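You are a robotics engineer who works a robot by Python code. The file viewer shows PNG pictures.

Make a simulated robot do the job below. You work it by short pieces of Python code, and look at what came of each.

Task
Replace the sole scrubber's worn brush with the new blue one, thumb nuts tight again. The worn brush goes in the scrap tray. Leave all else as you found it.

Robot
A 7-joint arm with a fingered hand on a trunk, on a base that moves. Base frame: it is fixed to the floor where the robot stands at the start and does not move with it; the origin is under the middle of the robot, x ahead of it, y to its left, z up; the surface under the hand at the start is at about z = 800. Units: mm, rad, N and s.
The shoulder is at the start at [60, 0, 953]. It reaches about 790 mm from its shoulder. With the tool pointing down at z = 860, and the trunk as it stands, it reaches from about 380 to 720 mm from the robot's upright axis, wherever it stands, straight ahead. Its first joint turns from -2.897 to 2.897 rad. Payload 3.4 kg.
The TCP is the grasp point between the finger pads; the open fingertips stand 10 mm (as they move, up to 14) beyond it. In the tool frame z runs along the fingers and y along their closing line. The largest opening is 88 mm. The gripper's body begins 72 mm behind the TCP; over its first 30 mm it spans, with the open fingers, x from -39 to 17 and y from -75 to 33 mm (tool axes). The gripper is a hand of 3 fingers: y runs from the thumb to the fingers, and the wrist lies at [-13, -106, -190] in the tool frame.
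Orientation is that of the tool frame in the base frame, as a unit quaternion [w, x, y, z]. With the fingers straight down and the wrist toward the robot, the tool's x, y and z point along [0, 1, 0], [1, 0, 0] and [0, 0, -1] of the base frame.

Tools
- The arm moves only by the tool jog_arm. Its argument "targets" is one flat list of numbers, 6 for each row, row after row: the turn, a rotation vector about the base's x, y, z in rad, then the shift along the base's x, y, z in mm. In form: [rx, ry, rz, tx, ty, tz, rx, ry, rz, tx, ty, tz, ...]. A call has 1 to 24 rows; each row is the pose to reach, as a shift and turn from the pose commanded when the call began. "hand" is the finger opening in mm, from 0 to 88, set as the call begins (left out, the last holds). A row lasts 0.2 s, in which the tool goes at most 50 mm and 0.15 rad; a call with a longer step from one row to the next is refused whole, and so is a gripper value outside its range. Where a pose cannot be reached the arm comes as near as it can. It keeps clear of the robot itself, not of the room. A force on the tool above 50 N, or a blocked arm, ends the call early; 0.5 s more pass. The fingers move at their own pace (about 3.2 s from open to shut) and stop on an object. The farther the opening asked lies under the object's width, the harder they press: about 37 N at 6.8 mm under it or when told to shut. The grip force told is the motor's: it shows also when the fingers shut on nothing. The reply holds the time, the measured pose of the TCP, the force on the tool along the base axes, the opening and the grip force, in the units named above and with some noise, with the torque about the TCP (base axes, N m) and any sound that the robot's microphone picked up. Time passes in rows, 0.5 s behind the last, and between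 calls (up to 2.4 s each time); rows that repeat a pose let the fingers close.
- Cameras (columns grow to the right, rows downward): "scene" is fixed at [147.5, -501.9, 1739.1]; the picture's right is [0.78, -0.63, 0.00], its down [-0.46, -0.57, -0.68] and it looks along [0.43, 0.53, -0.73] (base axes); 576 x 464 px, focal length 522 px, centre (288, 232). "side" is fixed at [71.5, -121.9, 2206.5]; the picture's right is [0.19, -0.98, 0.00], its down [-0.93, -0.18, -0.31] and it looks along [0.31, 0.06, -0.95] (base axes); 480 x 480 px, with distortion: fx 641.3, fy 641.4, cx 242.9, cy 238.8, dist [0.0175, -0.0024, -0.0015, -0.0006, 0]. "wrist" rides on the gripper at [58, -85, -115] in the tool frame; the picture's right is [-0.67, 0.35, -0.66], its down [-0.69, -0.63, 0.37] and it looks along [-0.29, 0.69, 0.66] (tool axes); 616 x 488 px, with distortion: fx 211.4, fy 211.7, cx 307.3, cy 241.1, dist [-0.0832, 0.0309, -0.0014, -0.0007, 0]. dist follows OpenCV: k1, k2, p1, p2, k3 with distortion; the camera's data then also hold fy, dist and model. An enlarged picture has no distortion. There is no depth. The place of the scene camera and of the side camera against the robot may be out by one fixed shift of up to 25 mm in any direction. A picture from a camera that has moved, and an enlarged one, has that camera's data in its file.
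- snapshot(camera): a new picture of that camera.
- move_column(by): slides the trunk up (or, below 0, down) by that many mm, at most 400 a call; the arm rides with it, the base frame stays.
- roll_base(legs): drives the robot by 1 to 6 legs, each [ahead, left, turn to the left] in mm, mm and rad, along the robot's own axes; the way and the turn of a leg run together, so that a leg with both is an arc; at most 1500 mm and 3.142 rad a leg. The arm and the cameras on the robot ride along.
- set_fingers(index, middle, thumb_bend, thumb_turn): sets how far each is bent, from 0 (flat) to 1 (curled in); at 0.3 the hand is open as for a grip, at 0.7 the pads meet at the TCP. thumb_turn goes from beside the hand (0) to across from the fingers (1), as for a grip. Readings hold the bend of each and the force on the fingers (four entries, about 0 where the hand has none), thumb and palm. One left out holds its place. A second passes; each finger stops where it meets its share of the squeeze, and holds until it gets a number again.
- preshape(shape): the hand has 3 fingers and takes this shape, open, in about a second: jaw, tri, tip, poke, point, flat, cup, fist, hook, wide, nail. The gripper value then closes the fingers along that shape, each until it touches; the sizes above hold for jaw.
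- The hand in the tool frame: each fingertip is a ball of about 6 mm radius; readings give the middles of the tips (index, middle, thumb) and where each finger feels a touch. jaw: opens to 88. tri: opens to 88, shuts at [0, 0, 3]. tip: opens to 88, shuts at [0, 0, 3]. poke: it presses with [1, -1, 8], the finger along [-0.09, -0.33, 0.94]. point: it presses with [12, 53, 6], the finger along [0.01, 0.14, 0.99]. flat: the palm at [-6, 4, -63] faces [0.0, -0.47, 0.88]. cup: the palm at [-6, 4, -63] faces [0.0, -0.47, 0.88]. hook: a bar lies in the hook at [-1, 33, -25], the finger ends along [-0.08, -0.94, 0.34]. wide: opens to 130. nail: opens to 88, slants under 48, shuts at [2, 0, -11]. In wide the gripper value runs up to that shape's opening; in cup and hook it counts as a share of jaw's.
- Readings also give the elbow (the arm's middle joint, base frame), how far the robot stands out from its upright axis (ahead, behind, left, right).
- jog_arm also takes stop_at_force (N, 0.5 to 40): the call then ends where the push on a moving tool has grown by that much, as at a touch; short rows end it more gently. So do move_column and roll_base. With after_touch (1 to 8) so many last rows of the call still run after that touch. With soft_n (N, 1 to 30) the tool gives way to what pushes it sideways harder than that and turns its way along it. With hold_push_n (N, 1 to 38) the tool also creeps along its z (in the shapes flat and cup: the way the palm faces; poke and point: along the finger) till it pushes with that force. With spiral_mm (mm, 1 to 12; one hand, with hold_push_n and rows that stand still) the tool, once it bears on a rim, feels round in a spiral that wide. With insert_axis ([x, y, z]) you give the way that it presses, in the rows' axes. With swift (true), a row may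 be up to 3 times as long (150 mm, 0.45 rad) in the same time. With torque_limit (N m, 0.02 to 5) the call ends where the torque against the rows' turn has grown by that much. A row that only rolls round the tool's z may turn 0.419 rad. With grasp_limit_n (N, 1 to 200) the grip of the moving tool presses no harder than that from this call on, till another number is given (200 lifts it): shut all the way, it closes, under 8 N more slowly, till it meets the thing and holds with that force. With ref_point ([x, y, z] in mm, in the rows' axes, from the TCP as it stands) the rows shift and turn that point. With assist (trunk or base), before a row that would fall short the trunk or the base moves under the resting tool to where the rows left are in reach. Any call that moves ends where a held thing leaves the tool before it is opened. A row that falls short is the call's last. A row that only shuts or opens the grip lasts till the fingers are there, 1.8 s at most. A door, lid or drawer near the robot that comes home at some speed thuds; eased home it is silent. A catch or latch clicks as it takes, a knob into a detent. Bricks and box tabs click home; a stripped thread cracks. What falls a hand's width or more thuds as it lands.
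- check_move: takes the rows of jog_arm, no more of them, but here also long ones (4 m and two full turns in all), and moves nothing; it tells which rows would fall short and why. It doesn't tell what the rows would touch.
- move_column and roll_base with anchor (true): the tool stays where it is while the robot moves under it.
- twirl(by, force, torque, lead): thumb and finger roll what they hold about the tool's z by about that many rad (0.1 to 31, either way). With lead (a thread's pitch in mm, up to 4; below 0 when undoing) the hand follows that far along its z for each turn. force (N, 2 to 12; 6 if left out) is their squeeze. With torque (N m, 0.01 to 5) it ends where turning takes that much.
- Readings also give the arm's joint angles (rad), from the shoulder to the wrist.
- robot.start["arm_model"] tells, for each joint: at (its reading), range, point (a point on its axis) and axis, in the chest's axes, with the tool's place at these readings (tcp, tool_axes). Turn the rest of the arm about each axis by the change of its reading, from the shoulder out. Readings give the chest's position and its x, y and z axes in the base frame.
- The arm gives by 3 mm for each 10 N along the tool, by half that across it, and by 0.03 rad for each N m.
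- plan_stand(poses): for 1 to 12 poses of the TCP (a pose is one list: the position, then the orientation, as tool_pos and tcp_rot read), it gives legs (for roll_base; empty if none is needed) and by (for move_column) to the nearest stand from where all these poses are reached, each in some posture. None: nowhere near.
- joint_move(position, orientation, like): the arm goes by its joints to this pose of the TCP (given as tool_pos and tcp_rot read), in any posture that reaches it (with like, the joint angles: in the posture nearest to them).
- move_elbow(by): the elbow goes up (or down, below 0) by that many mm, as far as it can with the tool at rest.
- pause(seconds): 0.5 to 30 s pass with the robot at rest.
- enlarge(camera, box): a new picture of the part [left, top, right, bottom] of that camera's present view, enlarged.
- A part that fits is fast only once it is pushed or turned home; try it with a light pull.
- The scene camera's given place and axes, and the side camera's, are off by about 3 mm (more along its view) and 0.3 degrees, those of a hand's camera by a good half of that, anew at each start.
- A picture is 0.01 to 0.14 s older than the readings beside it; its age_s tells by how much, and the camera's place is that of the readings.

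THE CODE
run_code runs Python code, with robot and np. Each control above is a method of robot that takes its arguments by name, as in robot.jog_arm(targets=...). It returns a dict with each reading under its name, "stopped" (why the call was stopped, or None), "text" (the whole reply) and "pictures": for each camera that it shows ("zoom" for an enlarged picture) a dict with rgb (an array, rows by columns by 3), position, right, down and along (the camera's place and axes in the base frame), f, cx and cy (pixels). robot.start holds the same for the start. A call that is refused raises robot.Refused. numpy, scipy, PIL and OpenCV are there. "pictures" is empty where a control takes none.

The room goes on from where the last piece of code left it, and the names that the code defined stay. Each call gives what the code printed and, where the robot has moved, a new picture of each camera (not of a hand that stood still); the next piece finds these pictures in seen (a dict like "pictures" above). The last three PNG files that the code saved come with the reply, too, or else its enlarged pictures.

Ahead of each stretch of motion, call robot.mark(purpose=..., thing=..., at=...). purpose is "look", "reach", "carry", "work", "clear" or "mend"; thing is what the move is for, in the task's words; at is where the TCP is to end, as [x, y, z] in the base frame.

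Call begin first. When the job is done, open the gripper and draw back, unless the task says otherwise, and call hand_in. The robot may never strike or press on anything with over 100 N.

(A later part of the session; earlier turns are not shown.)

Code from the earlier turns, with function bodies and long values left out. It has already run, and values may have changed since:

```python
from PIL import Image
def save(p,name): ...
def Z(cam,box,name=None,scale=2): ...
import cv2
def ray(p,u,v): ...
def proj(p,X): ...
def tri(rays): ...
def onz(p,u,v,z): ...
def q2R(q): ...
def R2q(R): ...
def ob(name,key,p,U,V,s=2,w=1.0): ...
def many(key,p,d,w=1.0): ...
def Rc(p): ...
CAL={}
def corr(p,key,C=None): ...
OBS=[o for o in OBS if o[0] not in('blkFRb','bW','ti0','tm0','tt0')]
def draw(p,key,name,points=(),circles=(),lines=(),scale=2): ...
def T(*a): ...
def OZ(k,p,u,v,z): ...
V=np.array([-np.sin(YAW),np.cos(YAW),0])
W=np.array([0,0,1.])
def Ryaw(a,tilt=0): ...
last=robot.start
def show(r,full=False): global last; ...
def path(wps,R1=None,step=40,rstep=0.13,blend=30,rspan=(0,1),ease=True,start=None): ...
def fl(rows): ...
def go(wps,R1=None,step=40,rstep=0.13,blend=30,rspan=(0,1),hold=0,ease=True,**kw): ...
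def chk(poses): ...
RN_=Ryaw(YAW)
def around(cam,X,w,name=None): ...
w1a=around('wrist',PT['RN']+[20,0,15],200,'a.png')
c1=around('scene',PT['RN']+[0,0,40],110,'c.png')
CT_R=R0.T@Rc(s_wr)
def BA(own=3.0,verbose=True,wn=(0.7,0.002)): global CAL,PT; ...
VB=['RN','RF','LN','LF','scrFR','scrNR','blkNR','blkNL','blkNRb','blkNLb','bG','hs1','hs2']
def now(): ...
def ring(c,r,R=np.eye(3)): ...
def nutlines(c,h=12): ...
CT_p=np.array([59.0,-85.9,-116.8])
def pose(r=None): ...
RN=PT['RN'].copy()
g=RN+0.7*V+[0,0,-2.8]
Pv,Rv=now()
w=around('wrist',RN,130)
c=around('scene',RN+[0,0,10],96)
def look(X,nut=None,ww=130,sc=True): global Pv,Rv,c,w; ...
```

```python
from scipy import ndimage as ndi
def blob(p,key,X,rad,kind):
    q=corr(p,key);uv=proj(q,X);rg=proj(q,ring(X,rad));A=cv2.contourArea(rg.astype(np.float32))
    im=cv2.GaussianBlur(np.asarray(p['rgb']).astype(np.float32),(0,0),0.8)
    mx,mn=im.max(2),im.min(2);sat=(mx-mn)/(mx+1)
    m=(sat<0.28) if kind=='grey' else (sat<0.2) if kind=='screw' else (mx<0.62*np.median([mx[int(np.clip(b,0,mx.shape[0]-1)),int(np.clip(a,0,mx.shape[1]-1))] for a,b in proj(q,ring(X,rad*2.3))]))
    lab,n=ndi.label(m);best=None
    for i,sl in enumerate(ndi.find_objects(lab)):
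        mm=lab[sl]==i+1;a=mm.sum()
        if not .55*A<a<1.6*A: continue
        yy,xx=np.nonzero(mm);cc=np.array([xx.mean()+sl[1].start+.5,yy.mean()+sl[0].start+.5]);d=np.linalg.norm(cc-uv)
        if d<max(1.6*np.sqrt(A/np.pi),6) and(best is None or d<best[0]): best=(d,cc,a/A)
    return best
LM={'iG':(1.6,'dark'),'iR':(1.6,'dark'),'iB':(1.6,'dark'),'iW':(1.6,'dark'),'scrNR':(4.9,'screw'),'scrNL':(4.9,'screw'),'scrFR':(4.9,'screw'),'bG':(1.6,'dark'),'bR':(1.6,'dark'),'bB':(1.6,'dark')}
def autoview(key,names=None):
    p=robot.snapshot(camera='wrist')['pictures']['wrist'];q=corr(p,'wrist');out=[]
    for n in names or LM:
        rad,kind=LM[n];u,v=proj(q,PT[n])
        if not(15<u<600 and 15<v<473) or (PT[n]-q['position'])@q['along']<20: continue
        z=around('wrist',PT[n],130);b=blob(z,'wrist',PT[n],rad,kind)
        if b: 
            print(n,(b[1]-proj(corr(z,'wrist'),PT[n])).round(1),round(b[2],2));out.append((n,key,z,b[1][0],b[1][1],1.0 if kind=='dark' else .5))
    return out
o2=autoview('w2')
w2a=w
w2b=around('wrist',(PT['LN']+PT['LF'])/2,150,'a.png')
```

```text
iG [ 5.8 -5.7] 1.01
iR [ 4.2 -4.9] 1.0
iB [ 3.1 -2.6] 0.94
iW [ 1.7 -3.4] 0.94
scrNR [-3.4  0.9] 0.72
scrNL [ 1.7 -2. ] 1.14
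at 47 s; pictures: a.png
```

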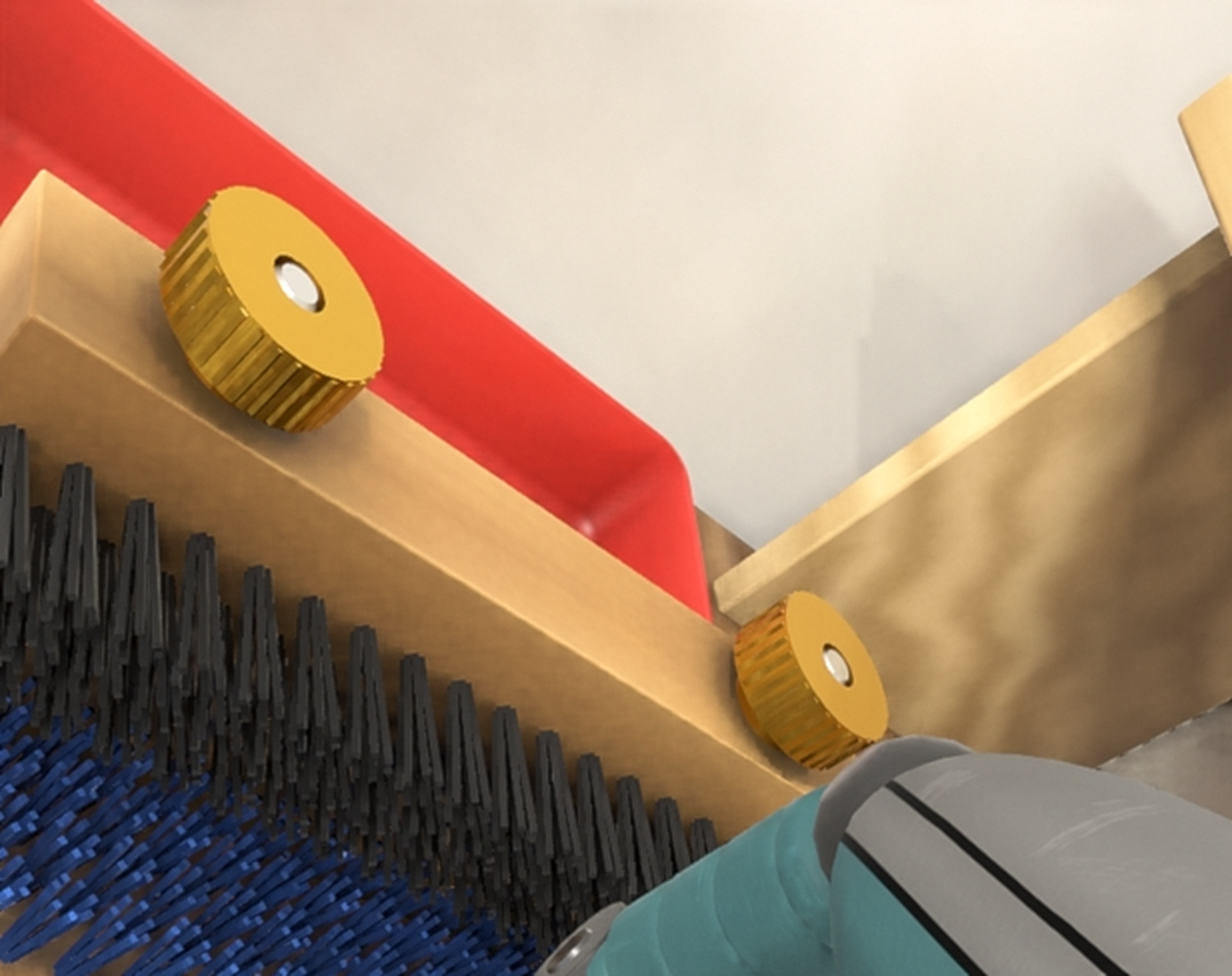

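```python
OBS+=[o for o in o2 if not o[0].startswith('scr')]
many('w2',w2a,{'RN':(628,468)});many('w2',w2a,{'blkNL':(195,283),'blkNR':(164,643)},w=.4)
many('w2',w2b,{'LN':(300.5,283),'LF':(837.5,664)});many('w2',w2b,{'LblkNL':(44,170),'LblkNR':(32,316)},w=.4)
show(robot.twirl(by=-25,force=7,lead=-1.25),True)
look(RN,RN+[0,0,6.25],sc=False)
```

```text
t: 113.6
tool_pos: [372.6, 16.8, 915.4]
tcp_rot: [0.003, -0.548, 0.837, 0.0]
force: [-0.2, -0.1, -0.1]
mean force: [-0.7, 0.18, -0.52]
moment: [-0.04, -0.01, -0.01]
grip_width: 33.6
gripper_force: 0.1
shape: tip
bend: [0.55, 0.95, 0.54, 1.0]
finger forces: [0.0, 0.0, 0.0, 0.1, 0.0, 0.1]
fingertips: [[0.1, 21.9, 2.8], [-7.7, -3.2, -41.9], [-0.2, -23.5, 2.3]]
joint angles: [0.037, 0.316, 0.0, 1.639, 0.229, 1.789, -2.787]
elbow: [173.7, -4.1, 1190.6]
trunk travel left (down, up): [-426.0, 164.0]
robot x, y, heading: [1.9, 0.4, 0.001]
stands out: [526.0, 245.0, 242.0, 242.0]
chest position: [-0.0, 0.5, 953.3]
chest axes: [[1.0, 0.0, 0.0002], [0.0, 1.0, -0.0005], [-0.0002, 0.0005, 1.0]]
fingers rolled: -10.996
strokes: 8
vis pose [371.956  17.169 914.007]
at 114 s; pictures: scene, wrist, side, a.png
```

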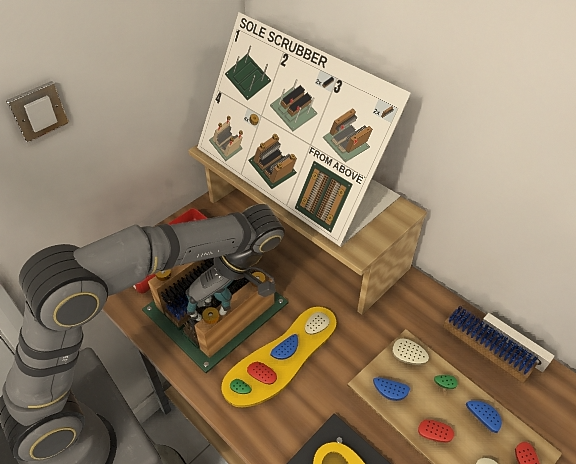

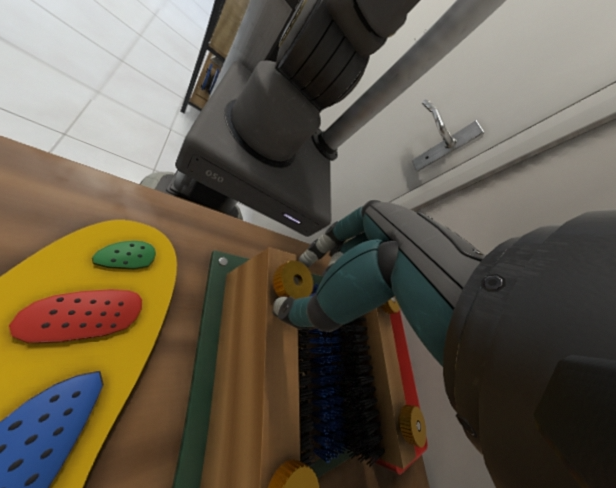

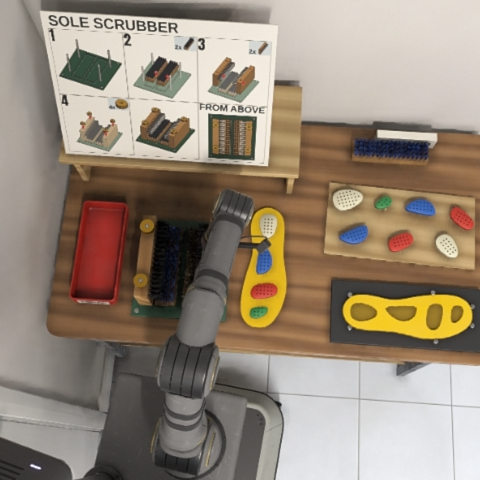

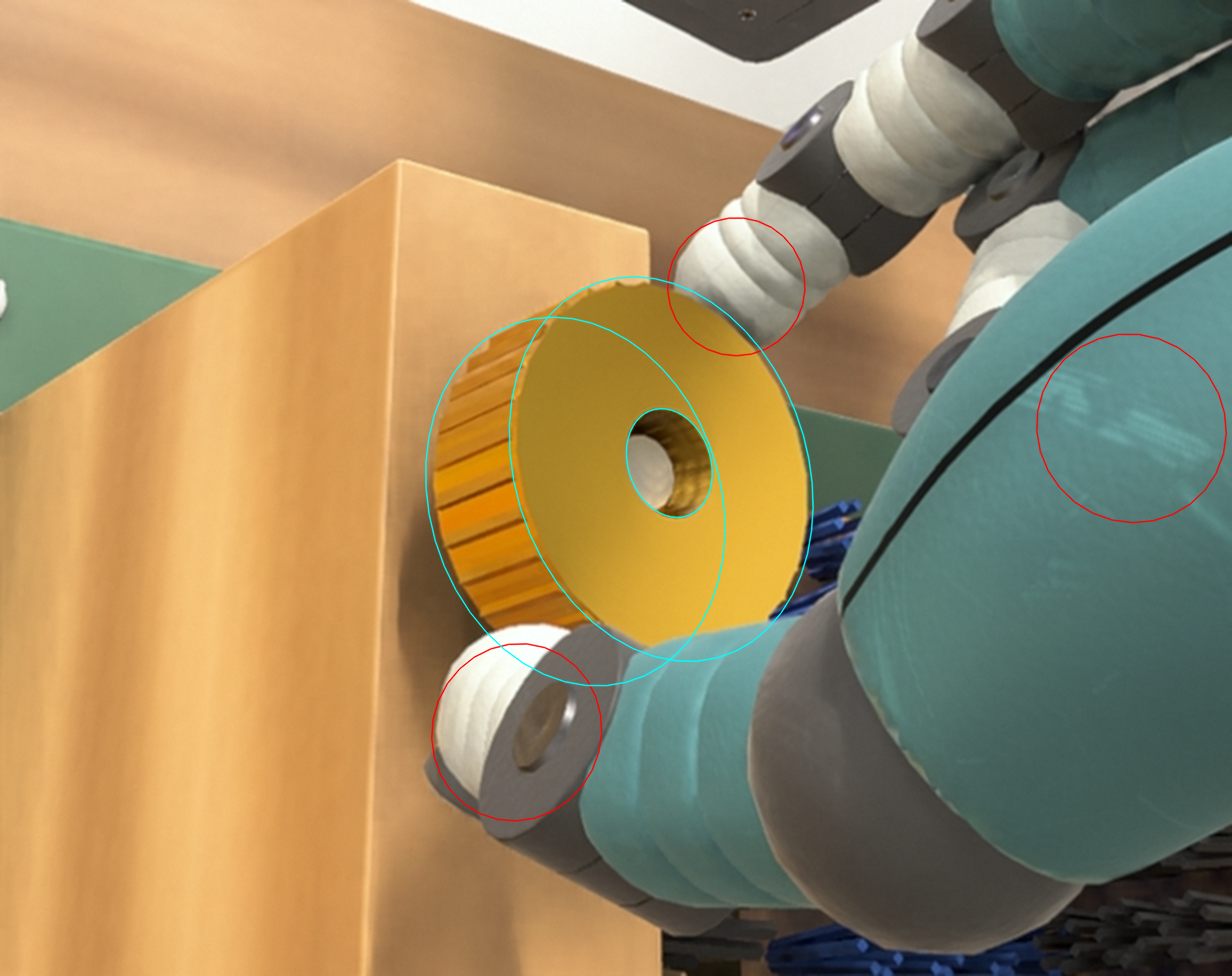

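```python
w3a=w
o3=autoview('w3')
w3b=around('wrist',PT['LF'],130,'a.png')
c3=around('scene',RN+[0,0,10],96,'b.png')
```

```text
scrNR [ 6.3 -1. ] 1.45
at 114 s; pictures: a.png, b.png
```

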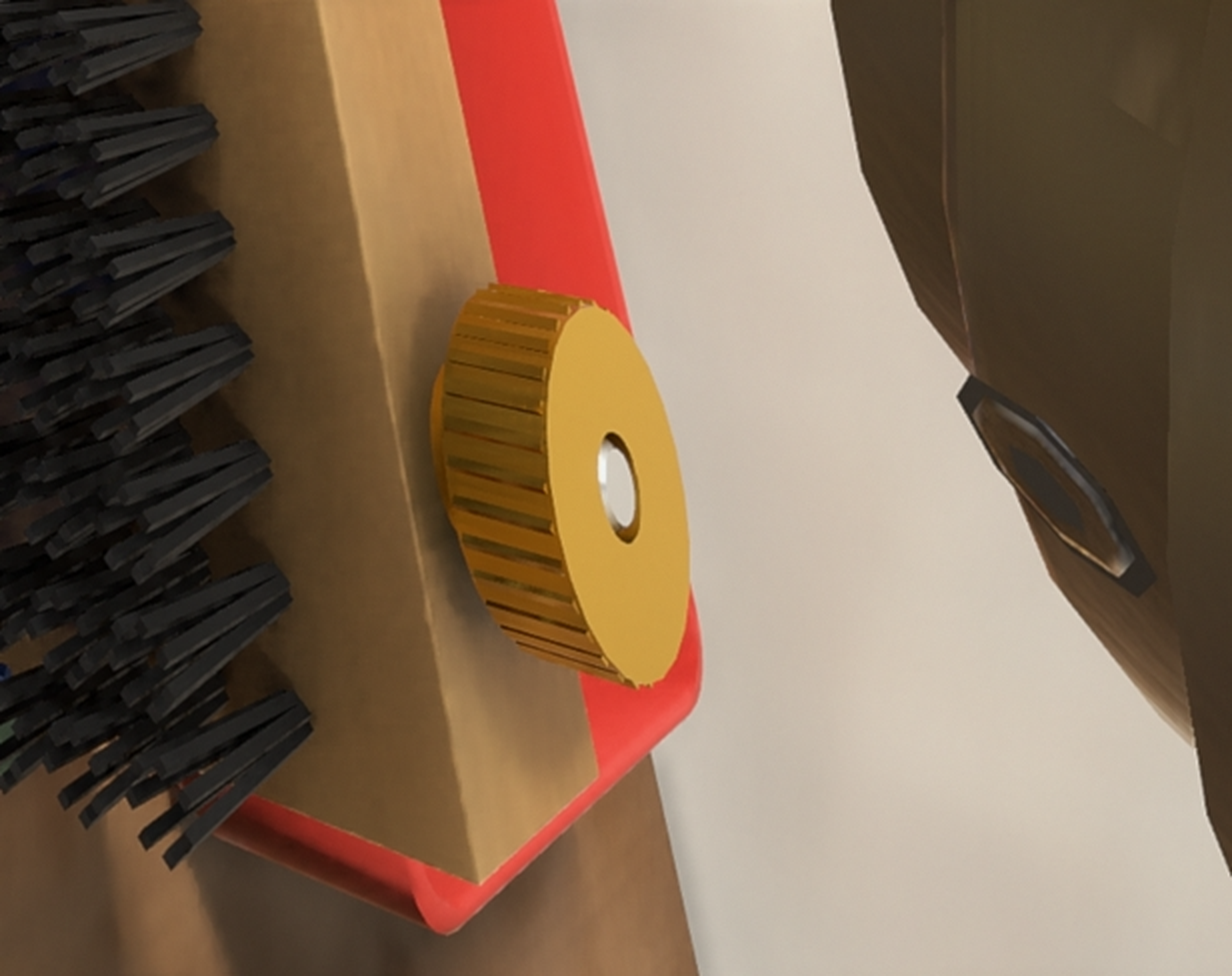

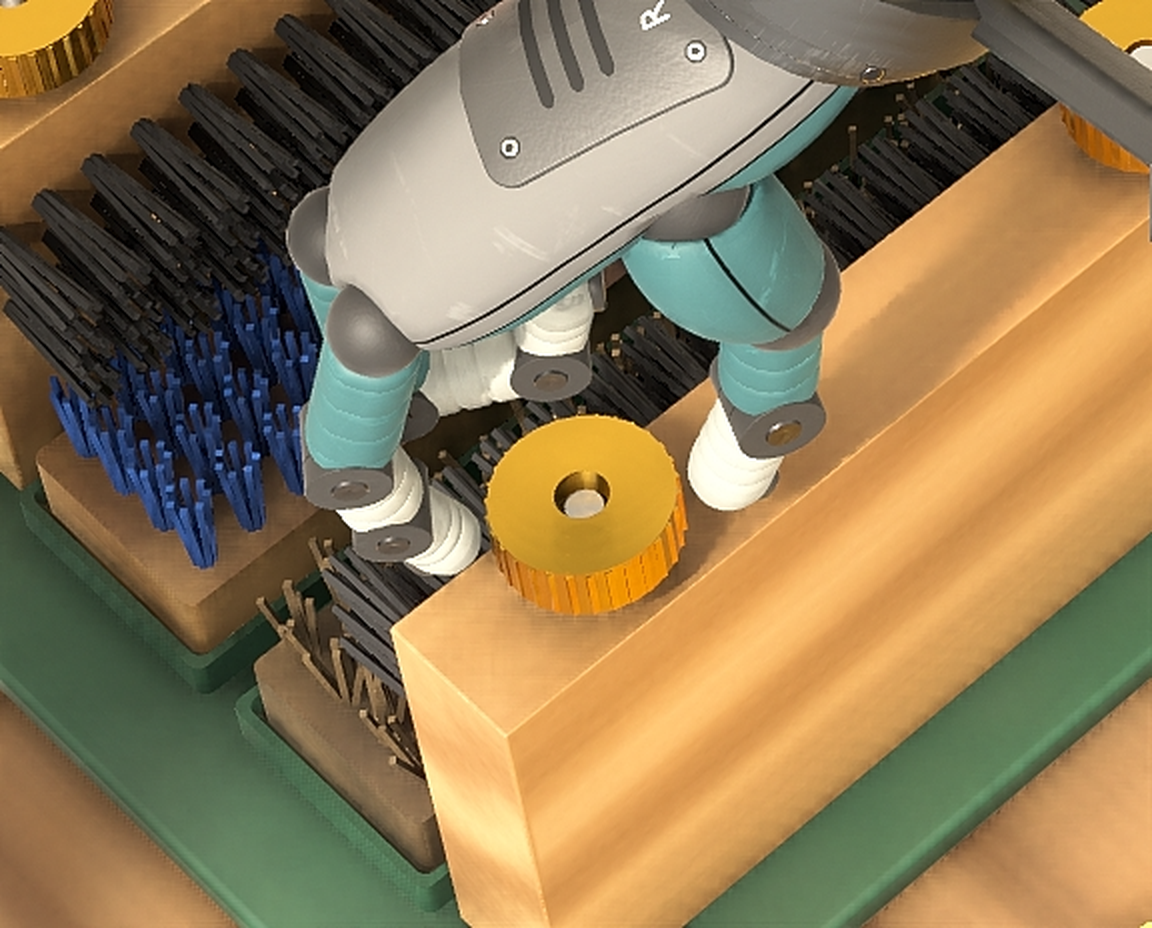

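```python
w3c=around('wrist',(PT['iG']+PT['iR'])/2,150)
draw(w3c,'wrist','c.png',points=[PT['iG'],PT['iR']])
many('w3',w3a,{'RN':(641,470)},w=.5);many('w3',w3a,{'blkNL':(648,229),'blkNR':(399,160)},w=.4)
many('w3',w3b,{'LF':(620,485)});many('w3',w3b,{'LblkFR':(478,884)},w=.4)
old=CAL['wrist'].copy()
BA(verbose=VB)
print(old,CT_R@(CAL['wrist'][:3]-old[:3]))
```

```text
chi2 48.40470484265272 173
shift [-3.828  5.967 -6.124] []
side [-2.381  0.619  2.46 ] [ 3.041 -2.167 -0.343]
scene [ 2.189 -0.346 -2.774] [-3.834  4.554  2.489]
wrist [-1.031  0.183 -1.232] [0.988 0.188 0.827]
w0 [-0.285  0.328  0.244] [-0.094 -0.644 -1.127]
w1 [ 0.244 -0.307 -0.004] [ 0.277  0.507 -0.092]
w2 [-0.132  0.053 -0.432] [0.788 0.148 0.491]
w3 [ 0.119 -0.07   0.198] [ 0.148 -0.483  0.729]
  res blkNR side [-1.515  0.734]
  res blkNLb side [ 1.302 -0.372]
  res blkNR w2 [0.965 1.027]
LF [473.1 175.7 912.2] [0.7 0.8 1.8]
LN [353.9 160.6 912.3] [0.6 0.7 1.8]
RF [491.1  30.7 912. ] [0.7 0.6 1.8]
RN [372.   15.5 912.2] [0.5 0.5 1.8]
bG [ 661.4 -327.4  822.1] [1.3 1.1 2.2]
blkNL [340.9  25.4 896.1] [0.5 0.5 1.8]
blkNLb [341.1  25.6 807.5] [0.6 0.6 2. ]
blkNR [344.5  -1.9 895.9] [0.5 0.5 1.8]
blkNRb [344.2  -1.9 808. ] [0.6 0.6 2. ]
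hs1 [ 318.9 -241.3 1191.1] [0.7 0.8 2. ]
hs2 [ 318.8 -266.4 1189.8] [0.7 0.8 2. ]
scrFR [536.4  16.  809.8] [0.8 0.7 1.9]
scrNR [331.7  -9.5 809.7] [0.5 0.5 1.9]
[-0.086  0.287 -0.334  0.001  0.     0.001] [ 0.96  -0.887 -0.01 ]
at 114 s; pictures: c.png
```

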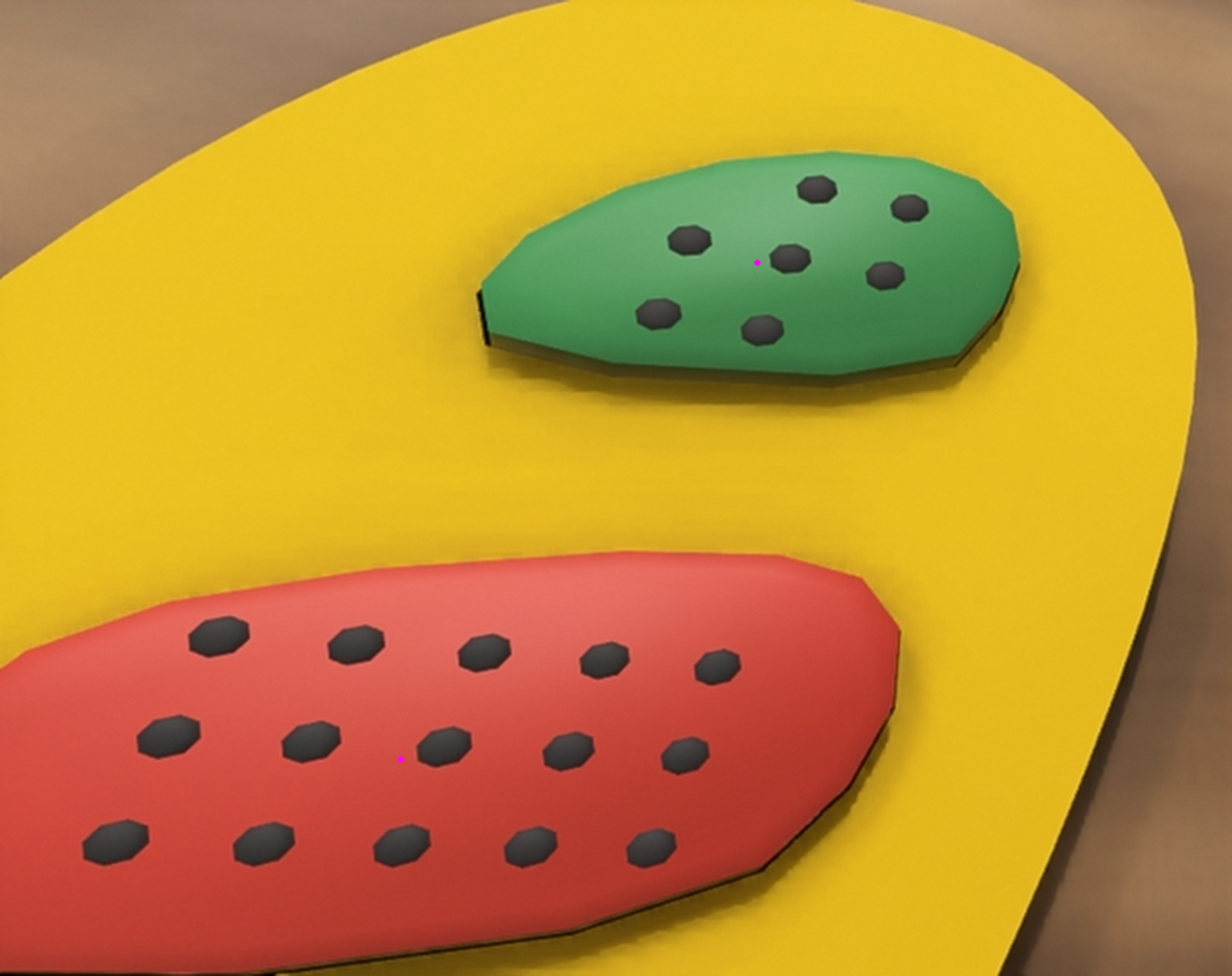

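```python
many('w3',w3c,{'iG':(790,258.5),'iR':(444,746.5)})
BA(verbose=['RN','RF','LN','LF'])
RN=PT['RN'].copy();RF=PT['RF'].copy()
print(now()[0])
r=show(robot.twirl(by=-31,force=7,lead=-1.25),True)
look(RN,RN+[0,0,6],sc=True)
```

```text
chi2 49.740846528345976 177
shift [-4.274  5.738 -6.227] []
side [-2.545  0.469  2.458] [ 3.343 -2.652 -0.181]
scene [ 2.328 -0.207 -2.777] [-3.688  4.133  2.565]
wrist [-1.038  0.224 -1.265] [1.478 0.393 1.018]
w0 [-0.3    0.322  0.223] [-0.089 -0.432 -1.099]
w1 [ 0.215 -0.358 -0.05 ] [0.628 0.435 0.147]
w2 [-0.118  0.143 -0.488] [ 0.565 -0.114  0.54 ]
w3 [ 0.153 -0.112  0.32 ] [ 0.263 -0.072  0.463]
  res blkNR side [-1.503  0.788]
  res blkNLb side [ 1.286 -0.374]
  res blkNR w2 [0.891 1.065]
LF [473.1 175.8 912.2] [0.7 0.8 1.8]
LN [353.9 160.7 912.4] [0.6 0.7 1.8]
RF [491.1  30.8 912.1] [0.7 0.6 1.8]
RN [372.   15.6 912.2] [0.5 0.5 1.8]
[372.293  15.938 914.098]
t: 178.3
tool_pos: [373.1, 14.0, 917.5]
tcp_rot: [0.002, -0.545, 0.838, -0.005]
force: [-0.8, -0.1, -0.1]
mean force: [-0.47, 0.11, -0.13]
moment: [0.01, 0.01, 0.02]
grip_width: 34.3
gripper_force: 0.0
shape: tip
bend: [0.54, 0.94, 0.53, 1.0]
finger forces: [0.0, 0.0, 0.1, 0.0, 0.0, 0.0]
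fingertips: [[0.2, 23.0, 3.1], [-7.0, -2.3, -41.2], [-0.2, -23.5, 2.3]]
joint angles: [0.047, 0.312, 0.012, 1.634, 0.222, 1.791, -2.779]
elbow: [171.4, -4.3, 1191.5]
trunk travel left (down, up): [-426.0, 164.0]
robot x, y, heading: [1.9, 0.4, 0.001]
stands out: [526.0, 245.0, 242.0, 242.0]
chest position: [-0.0, 0.5, 953.3]
chest axes: [[1.0, 0.0, 0.0002], [0.0, 1.0, -0.0005], [-0.0002, 0.0005, 1.0]]
fingers rolled: -9.425
strokes: 7
vis pose [373.002  12.897 916.771]
at 178 s; pictures: scene, wrist, side, a.png, b.png
```

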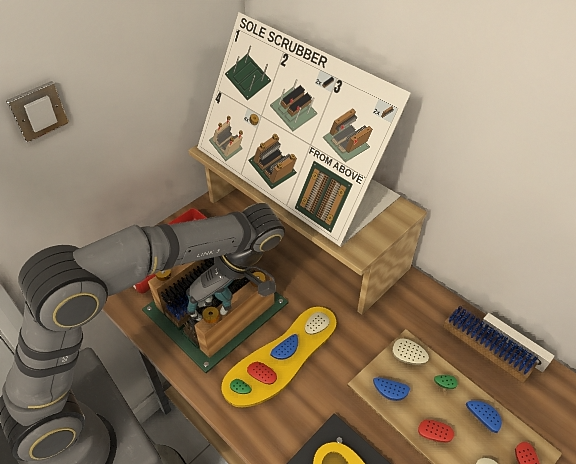

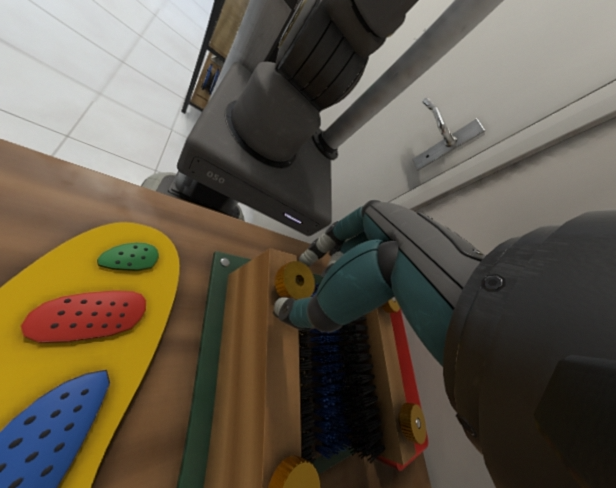

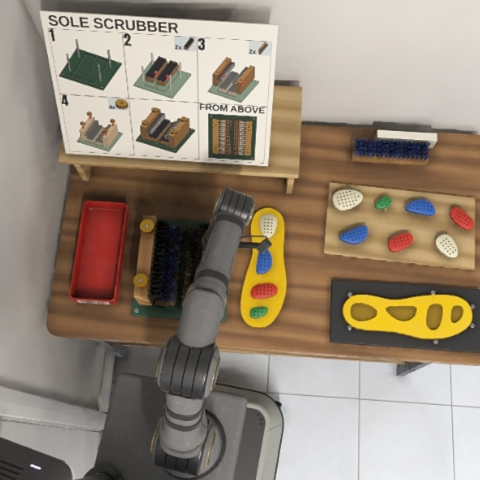

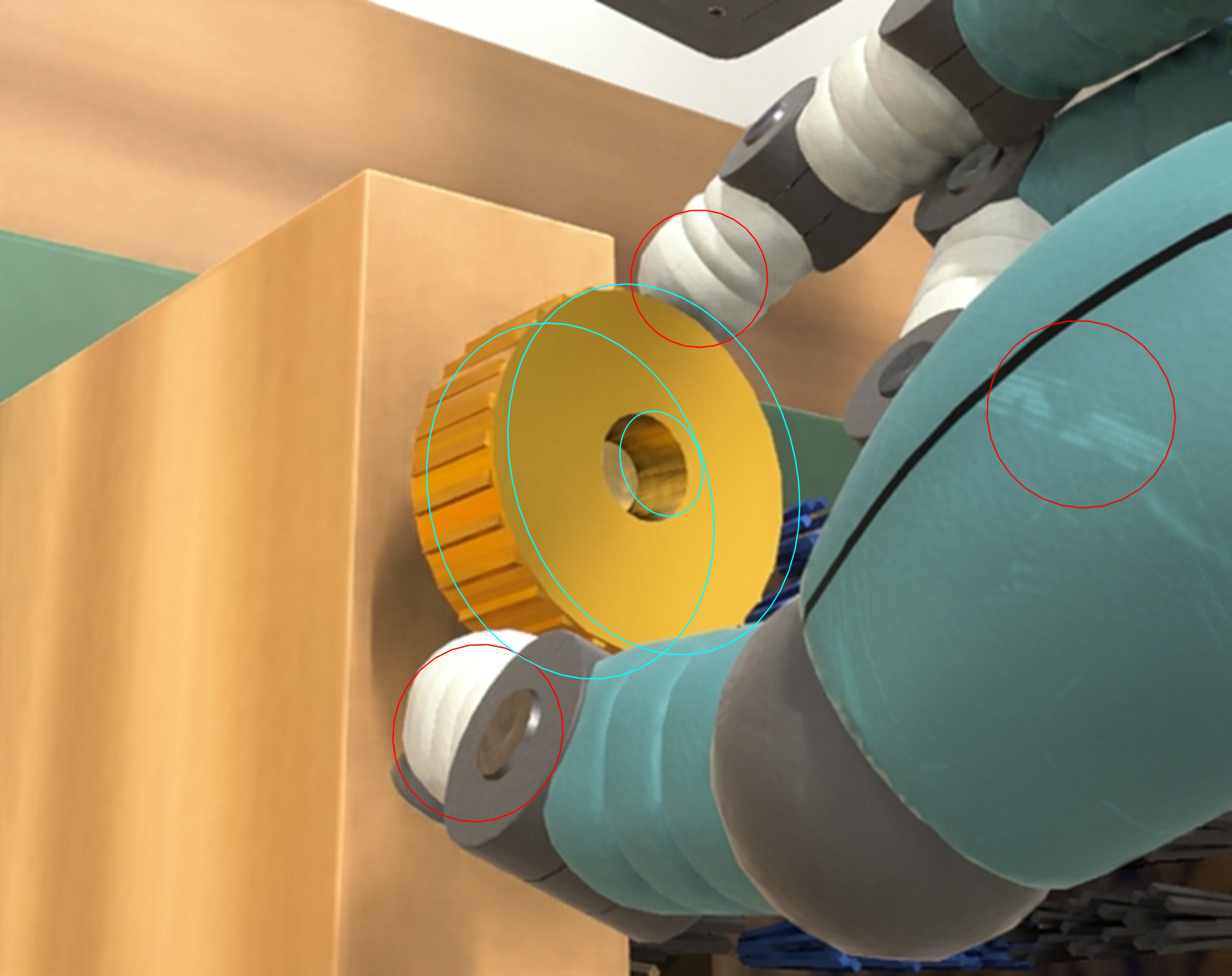

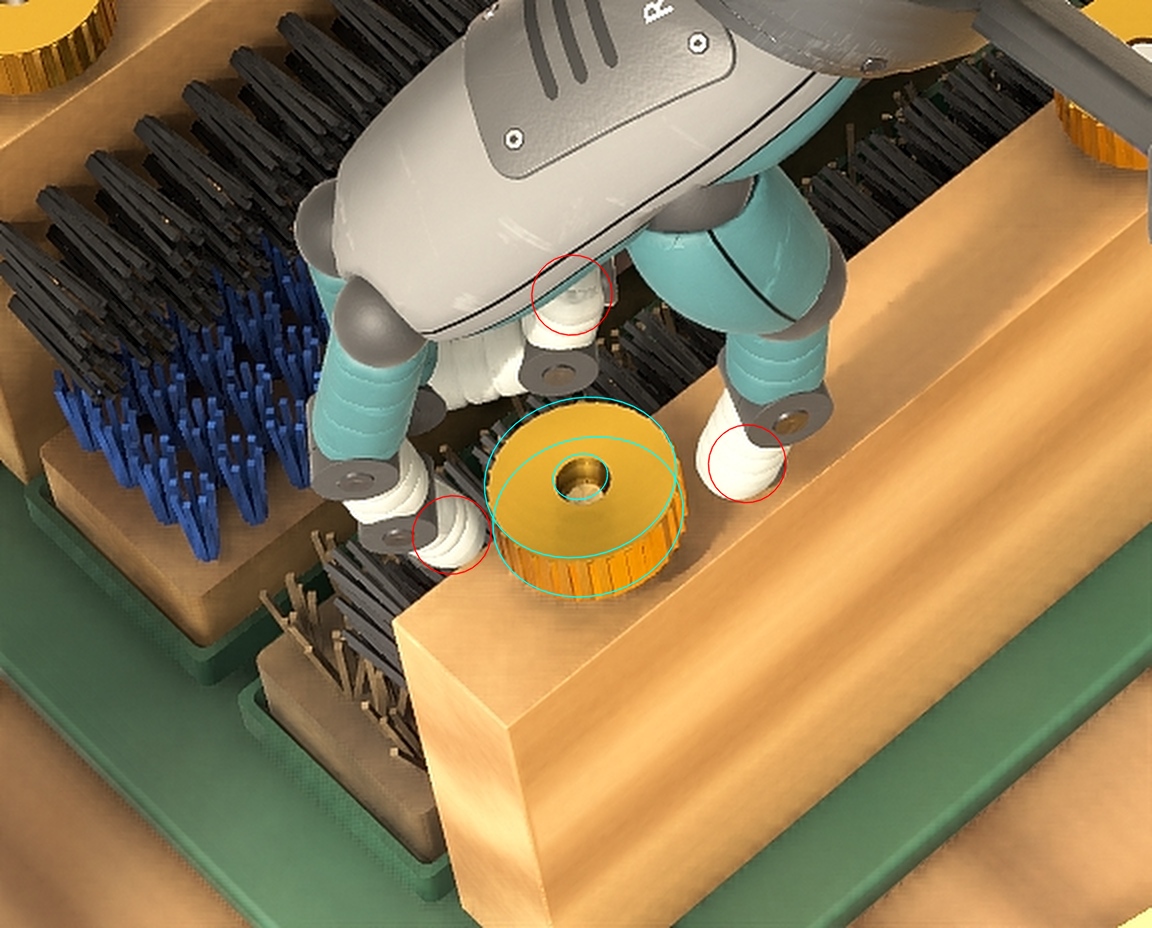

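```python
BOX=[245,236,355,323]
def brief(r):
    global last;last=r
    std=('t:','tcp_rot','force:','moment','shape','bend','finger forces','joint angles','elbow','trunk','robot x','stands','chest')
    R=q2R(r['tcp_rot']);print('t',r['t'],'yaw',round(np.degrees(np.arctan2(R[1,1],R[0,1]))),' | '.join(l for l in r['text'].split('\n') if not l.startswith(std)),'| stopped',r['stopped']);return r
def montage(ps,name):
    Image.fromarray(np.hstack([np.asarray(p['rgb']).astype(np.uint8) for p in ps])).save(name)
ims=[Z('wrist',BOX)]
for i in range(2):
    r=brief(robot.twirl(by=-31,force=7,lead=-1.25));ims.append(Z('wrist',BOX))
    if r['stopped'] or r['gripper_force']>1: break
montage(ims,'a.png')
c=around('scene',RN+[0,0,10],96,'b.png')
```

```text
t 252.2 yaw 143 tool_pos: [383.0, 23.8, 923.9] | mean force: [-0.62, 0.3, 0.25] | grip_width: 54.4 | gripper_force: 0.0 | fingertips: [[0.2, 32.5, 3.4], [-6.9, -2.8, -39.5], [0.0, -34.2, 2.5]] | fingers rolled: -5.882 | strokes: 8 | stopped None
t 262.4 yaw 94 tool_pos: [385.0, 23.3, 926.0] | mean force: [1.24, -1.9, -0.43] | grip_width: 3.4 | gripper_force: 0.1 | fingertips: [[2.1, 2.5, 2.1], [-7.3, -2.6, -45.3], [-1.0, -7.6, 1.8]] | touch: [-, -, [1.4, -7.9, 6.4]] | fingers rolled: 0.0 | strokes: 0 | stopped: the grip shut on nothing | stopped the grip shut on nothing
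at 262 s; pictures: scene, wrist, side, a.png, b.png
```

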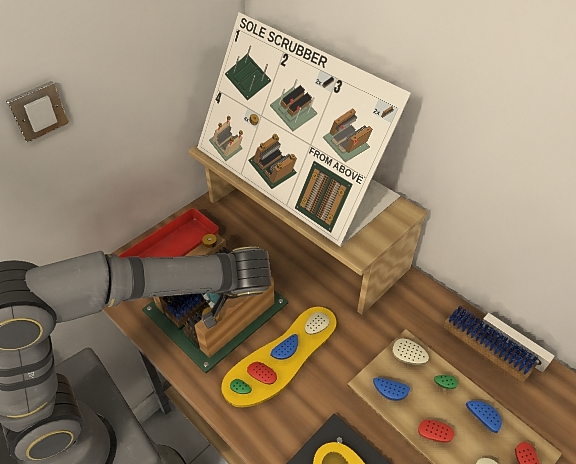

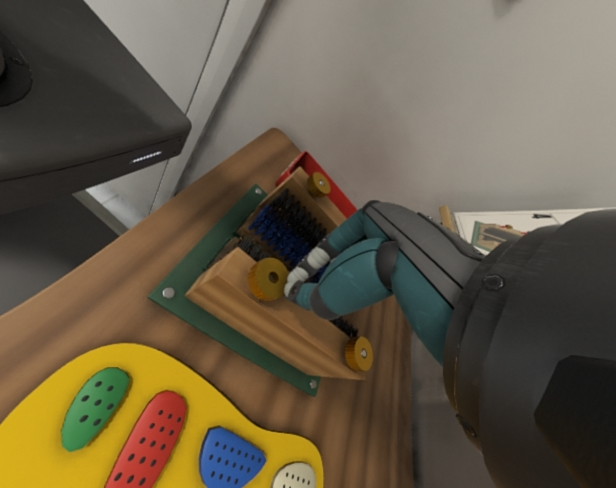

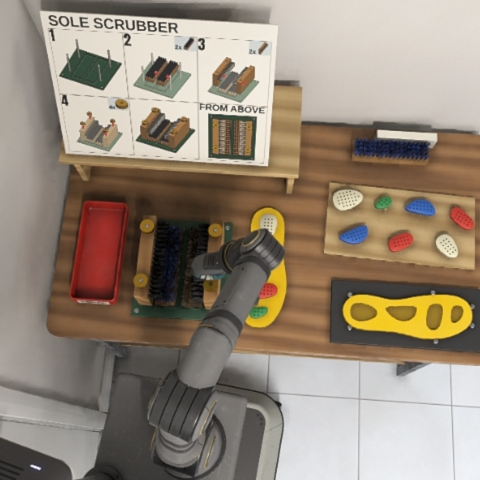

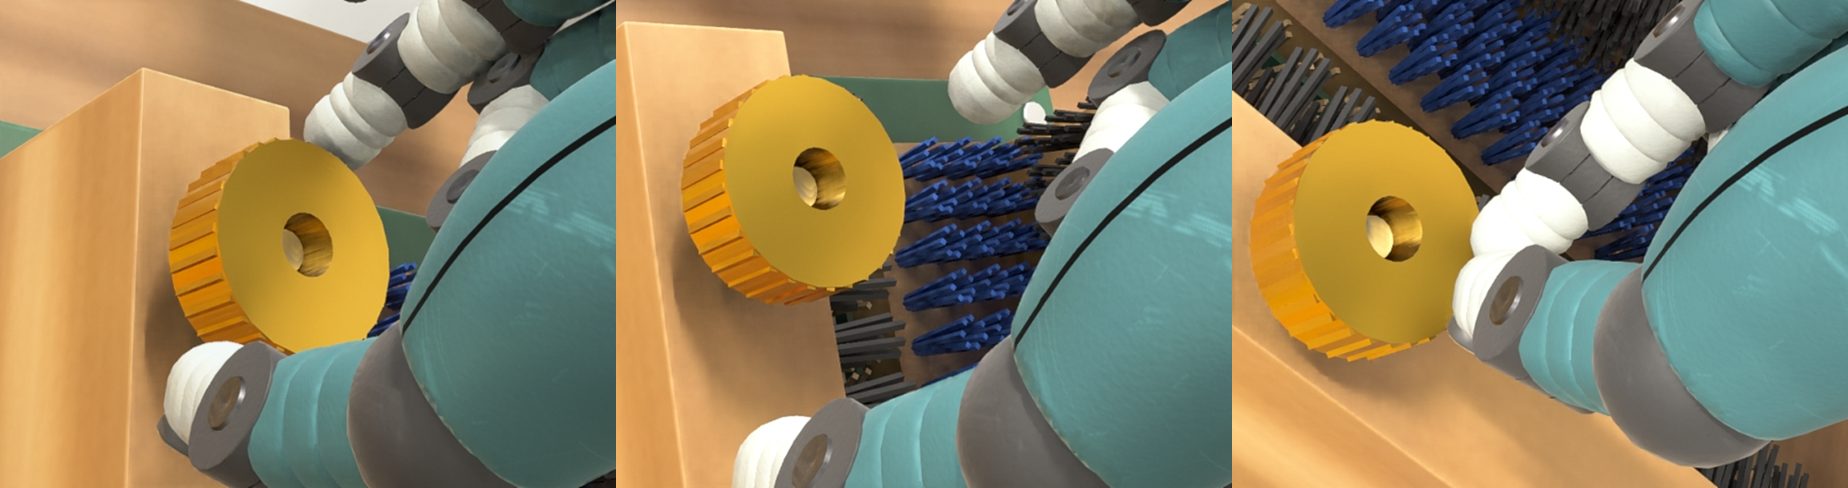

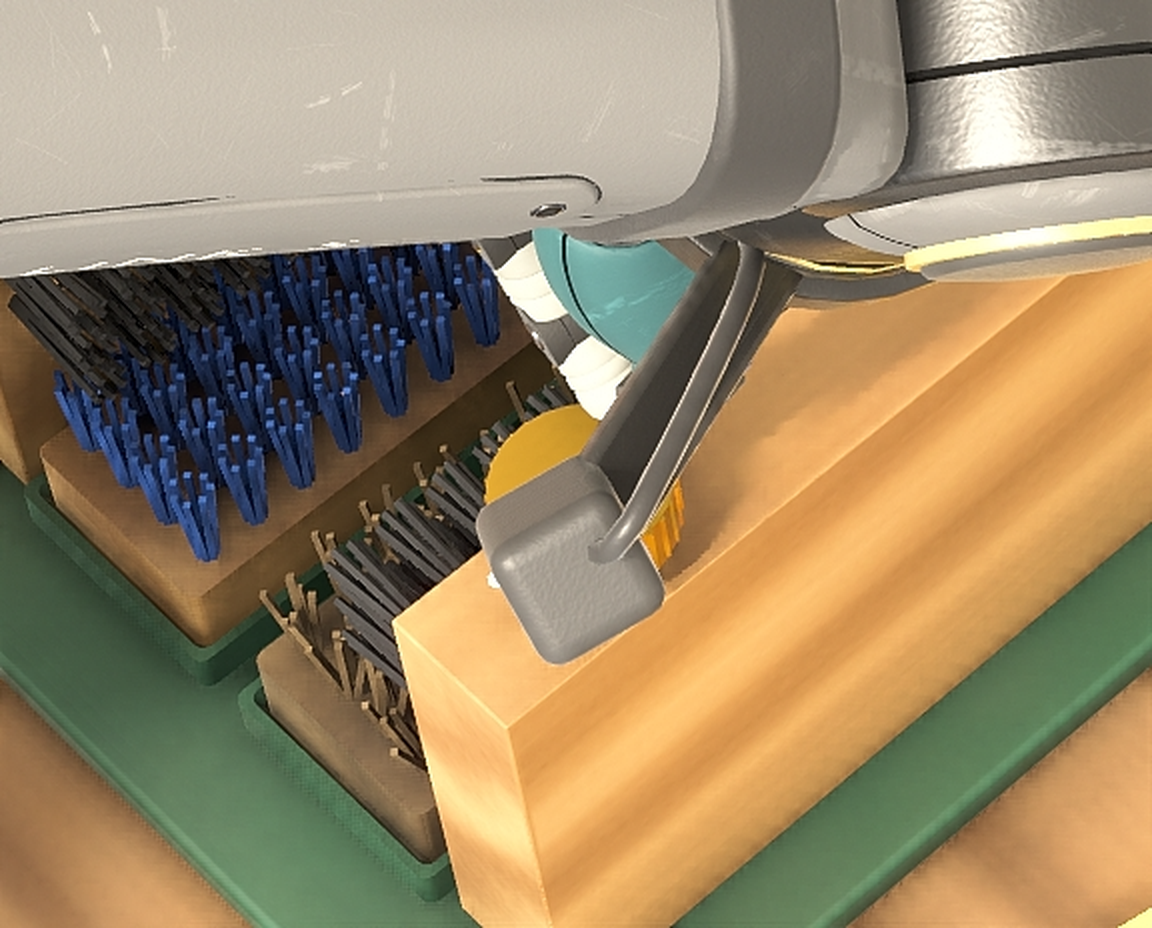

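```python
NT=np.array([-2.0,0.3,-2.8])   # nut top centre in the tool frame when gripped with the jaw
robot.mark(purpose='mend',thing='near thumb nut',at=[372,17,914])
top=RN+[0,0,4.6]
Ra=Ryaw(np.radians(50))
go([[384,23,933],top-Ra@NT+[0,0,20]],Ra,step=10,blend=5,hand=60)
show(robot.preshape(shape='jaw'))
Ra=Ryaw(np.radians(8))
go([top-Ra@NT],Ra,step=10,hand=42,hold=3)
look(top,top)
```

```text
t: 264.6 | tool_pos: [370.4, 17.7, 933.7] | tcp_rot: [0.0, 0.341, 0.94, -0.002] | force: [-0.1, 0.1, -0.3] | moment: [-0.03, -0.01, 0.01] | grip_width: 61.3 | gripper_force: 0.0 | finger forces: [0.0, 0.0, 0.0, 0.1, 0.0, 0.0] | fingertips: [[-0.2, 35.8, 3.1], [-8.0, -3.4, -40.7], [0.5, -36.7, 3.2]] | joint angles: [0.161, -0.269, -0.101, 2.239, 0.674, 0.984, -1.466] | elbow: [24.1, 2.0, 1212.8] | joints allow a turn about the tool's z of: [0.873, -2.269]
t: 265.5 | tool_pos: [370.5, 17.7, 933.6] | tcp_rot: [0.0, 0.341, 0.94, -0.002] | force: [0.2, -0.1, -0.1] | moment: [0.01, -0.03, -0.03] | grip_width: 81.5 | gripper_force: 0.1 | finger forces: [0.0, 0.0, 0.0, 0.0, 0.0, 0.1] | fingertips: [[4.5, 49.2, 2.0], [-9.8, 45.4, 3.7], [-0.2, -50.3, 0.5]] | joint angles: [0.161, -0.269, -0.101, 2.239, 0.674, 0.984, -1.466] | elbow: [24.1, 2.0, 1212.8]
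t: 267.9 | tool_pos: [369.8, 16.8, 914.1] | tcp_rot: [-0.001, 0.657, 0.754, -0.003] | force: [0.1, -0.5, 0.1] | mean force: [-0.08, 0.4, 0.12] | moment: [0.0, 0.03, 0.01] | grip_width: 40.5 | gripper_force: 0.1 | finger forces: [0.0, 0.0, 0.1, 0.0, 0.1, 0.1] | fingertips: [[5.0, 27.1, 3.6], [-9.8, 27.2, 4.1], [-0.1, -27.7, 3.4]] | joint angles: [0.374, -0.494, 0.26, 2.464, 0.499, 0.579, -0.583] | elbow: [-25.1, 42.0, 1199.5] | joints allow a turn about the tool's z of: [0.175, -2.967]
vis pose [370.984  16.103 913.435]
at 268 s; pictures: scene, wrist, side, a.png, b.png
```

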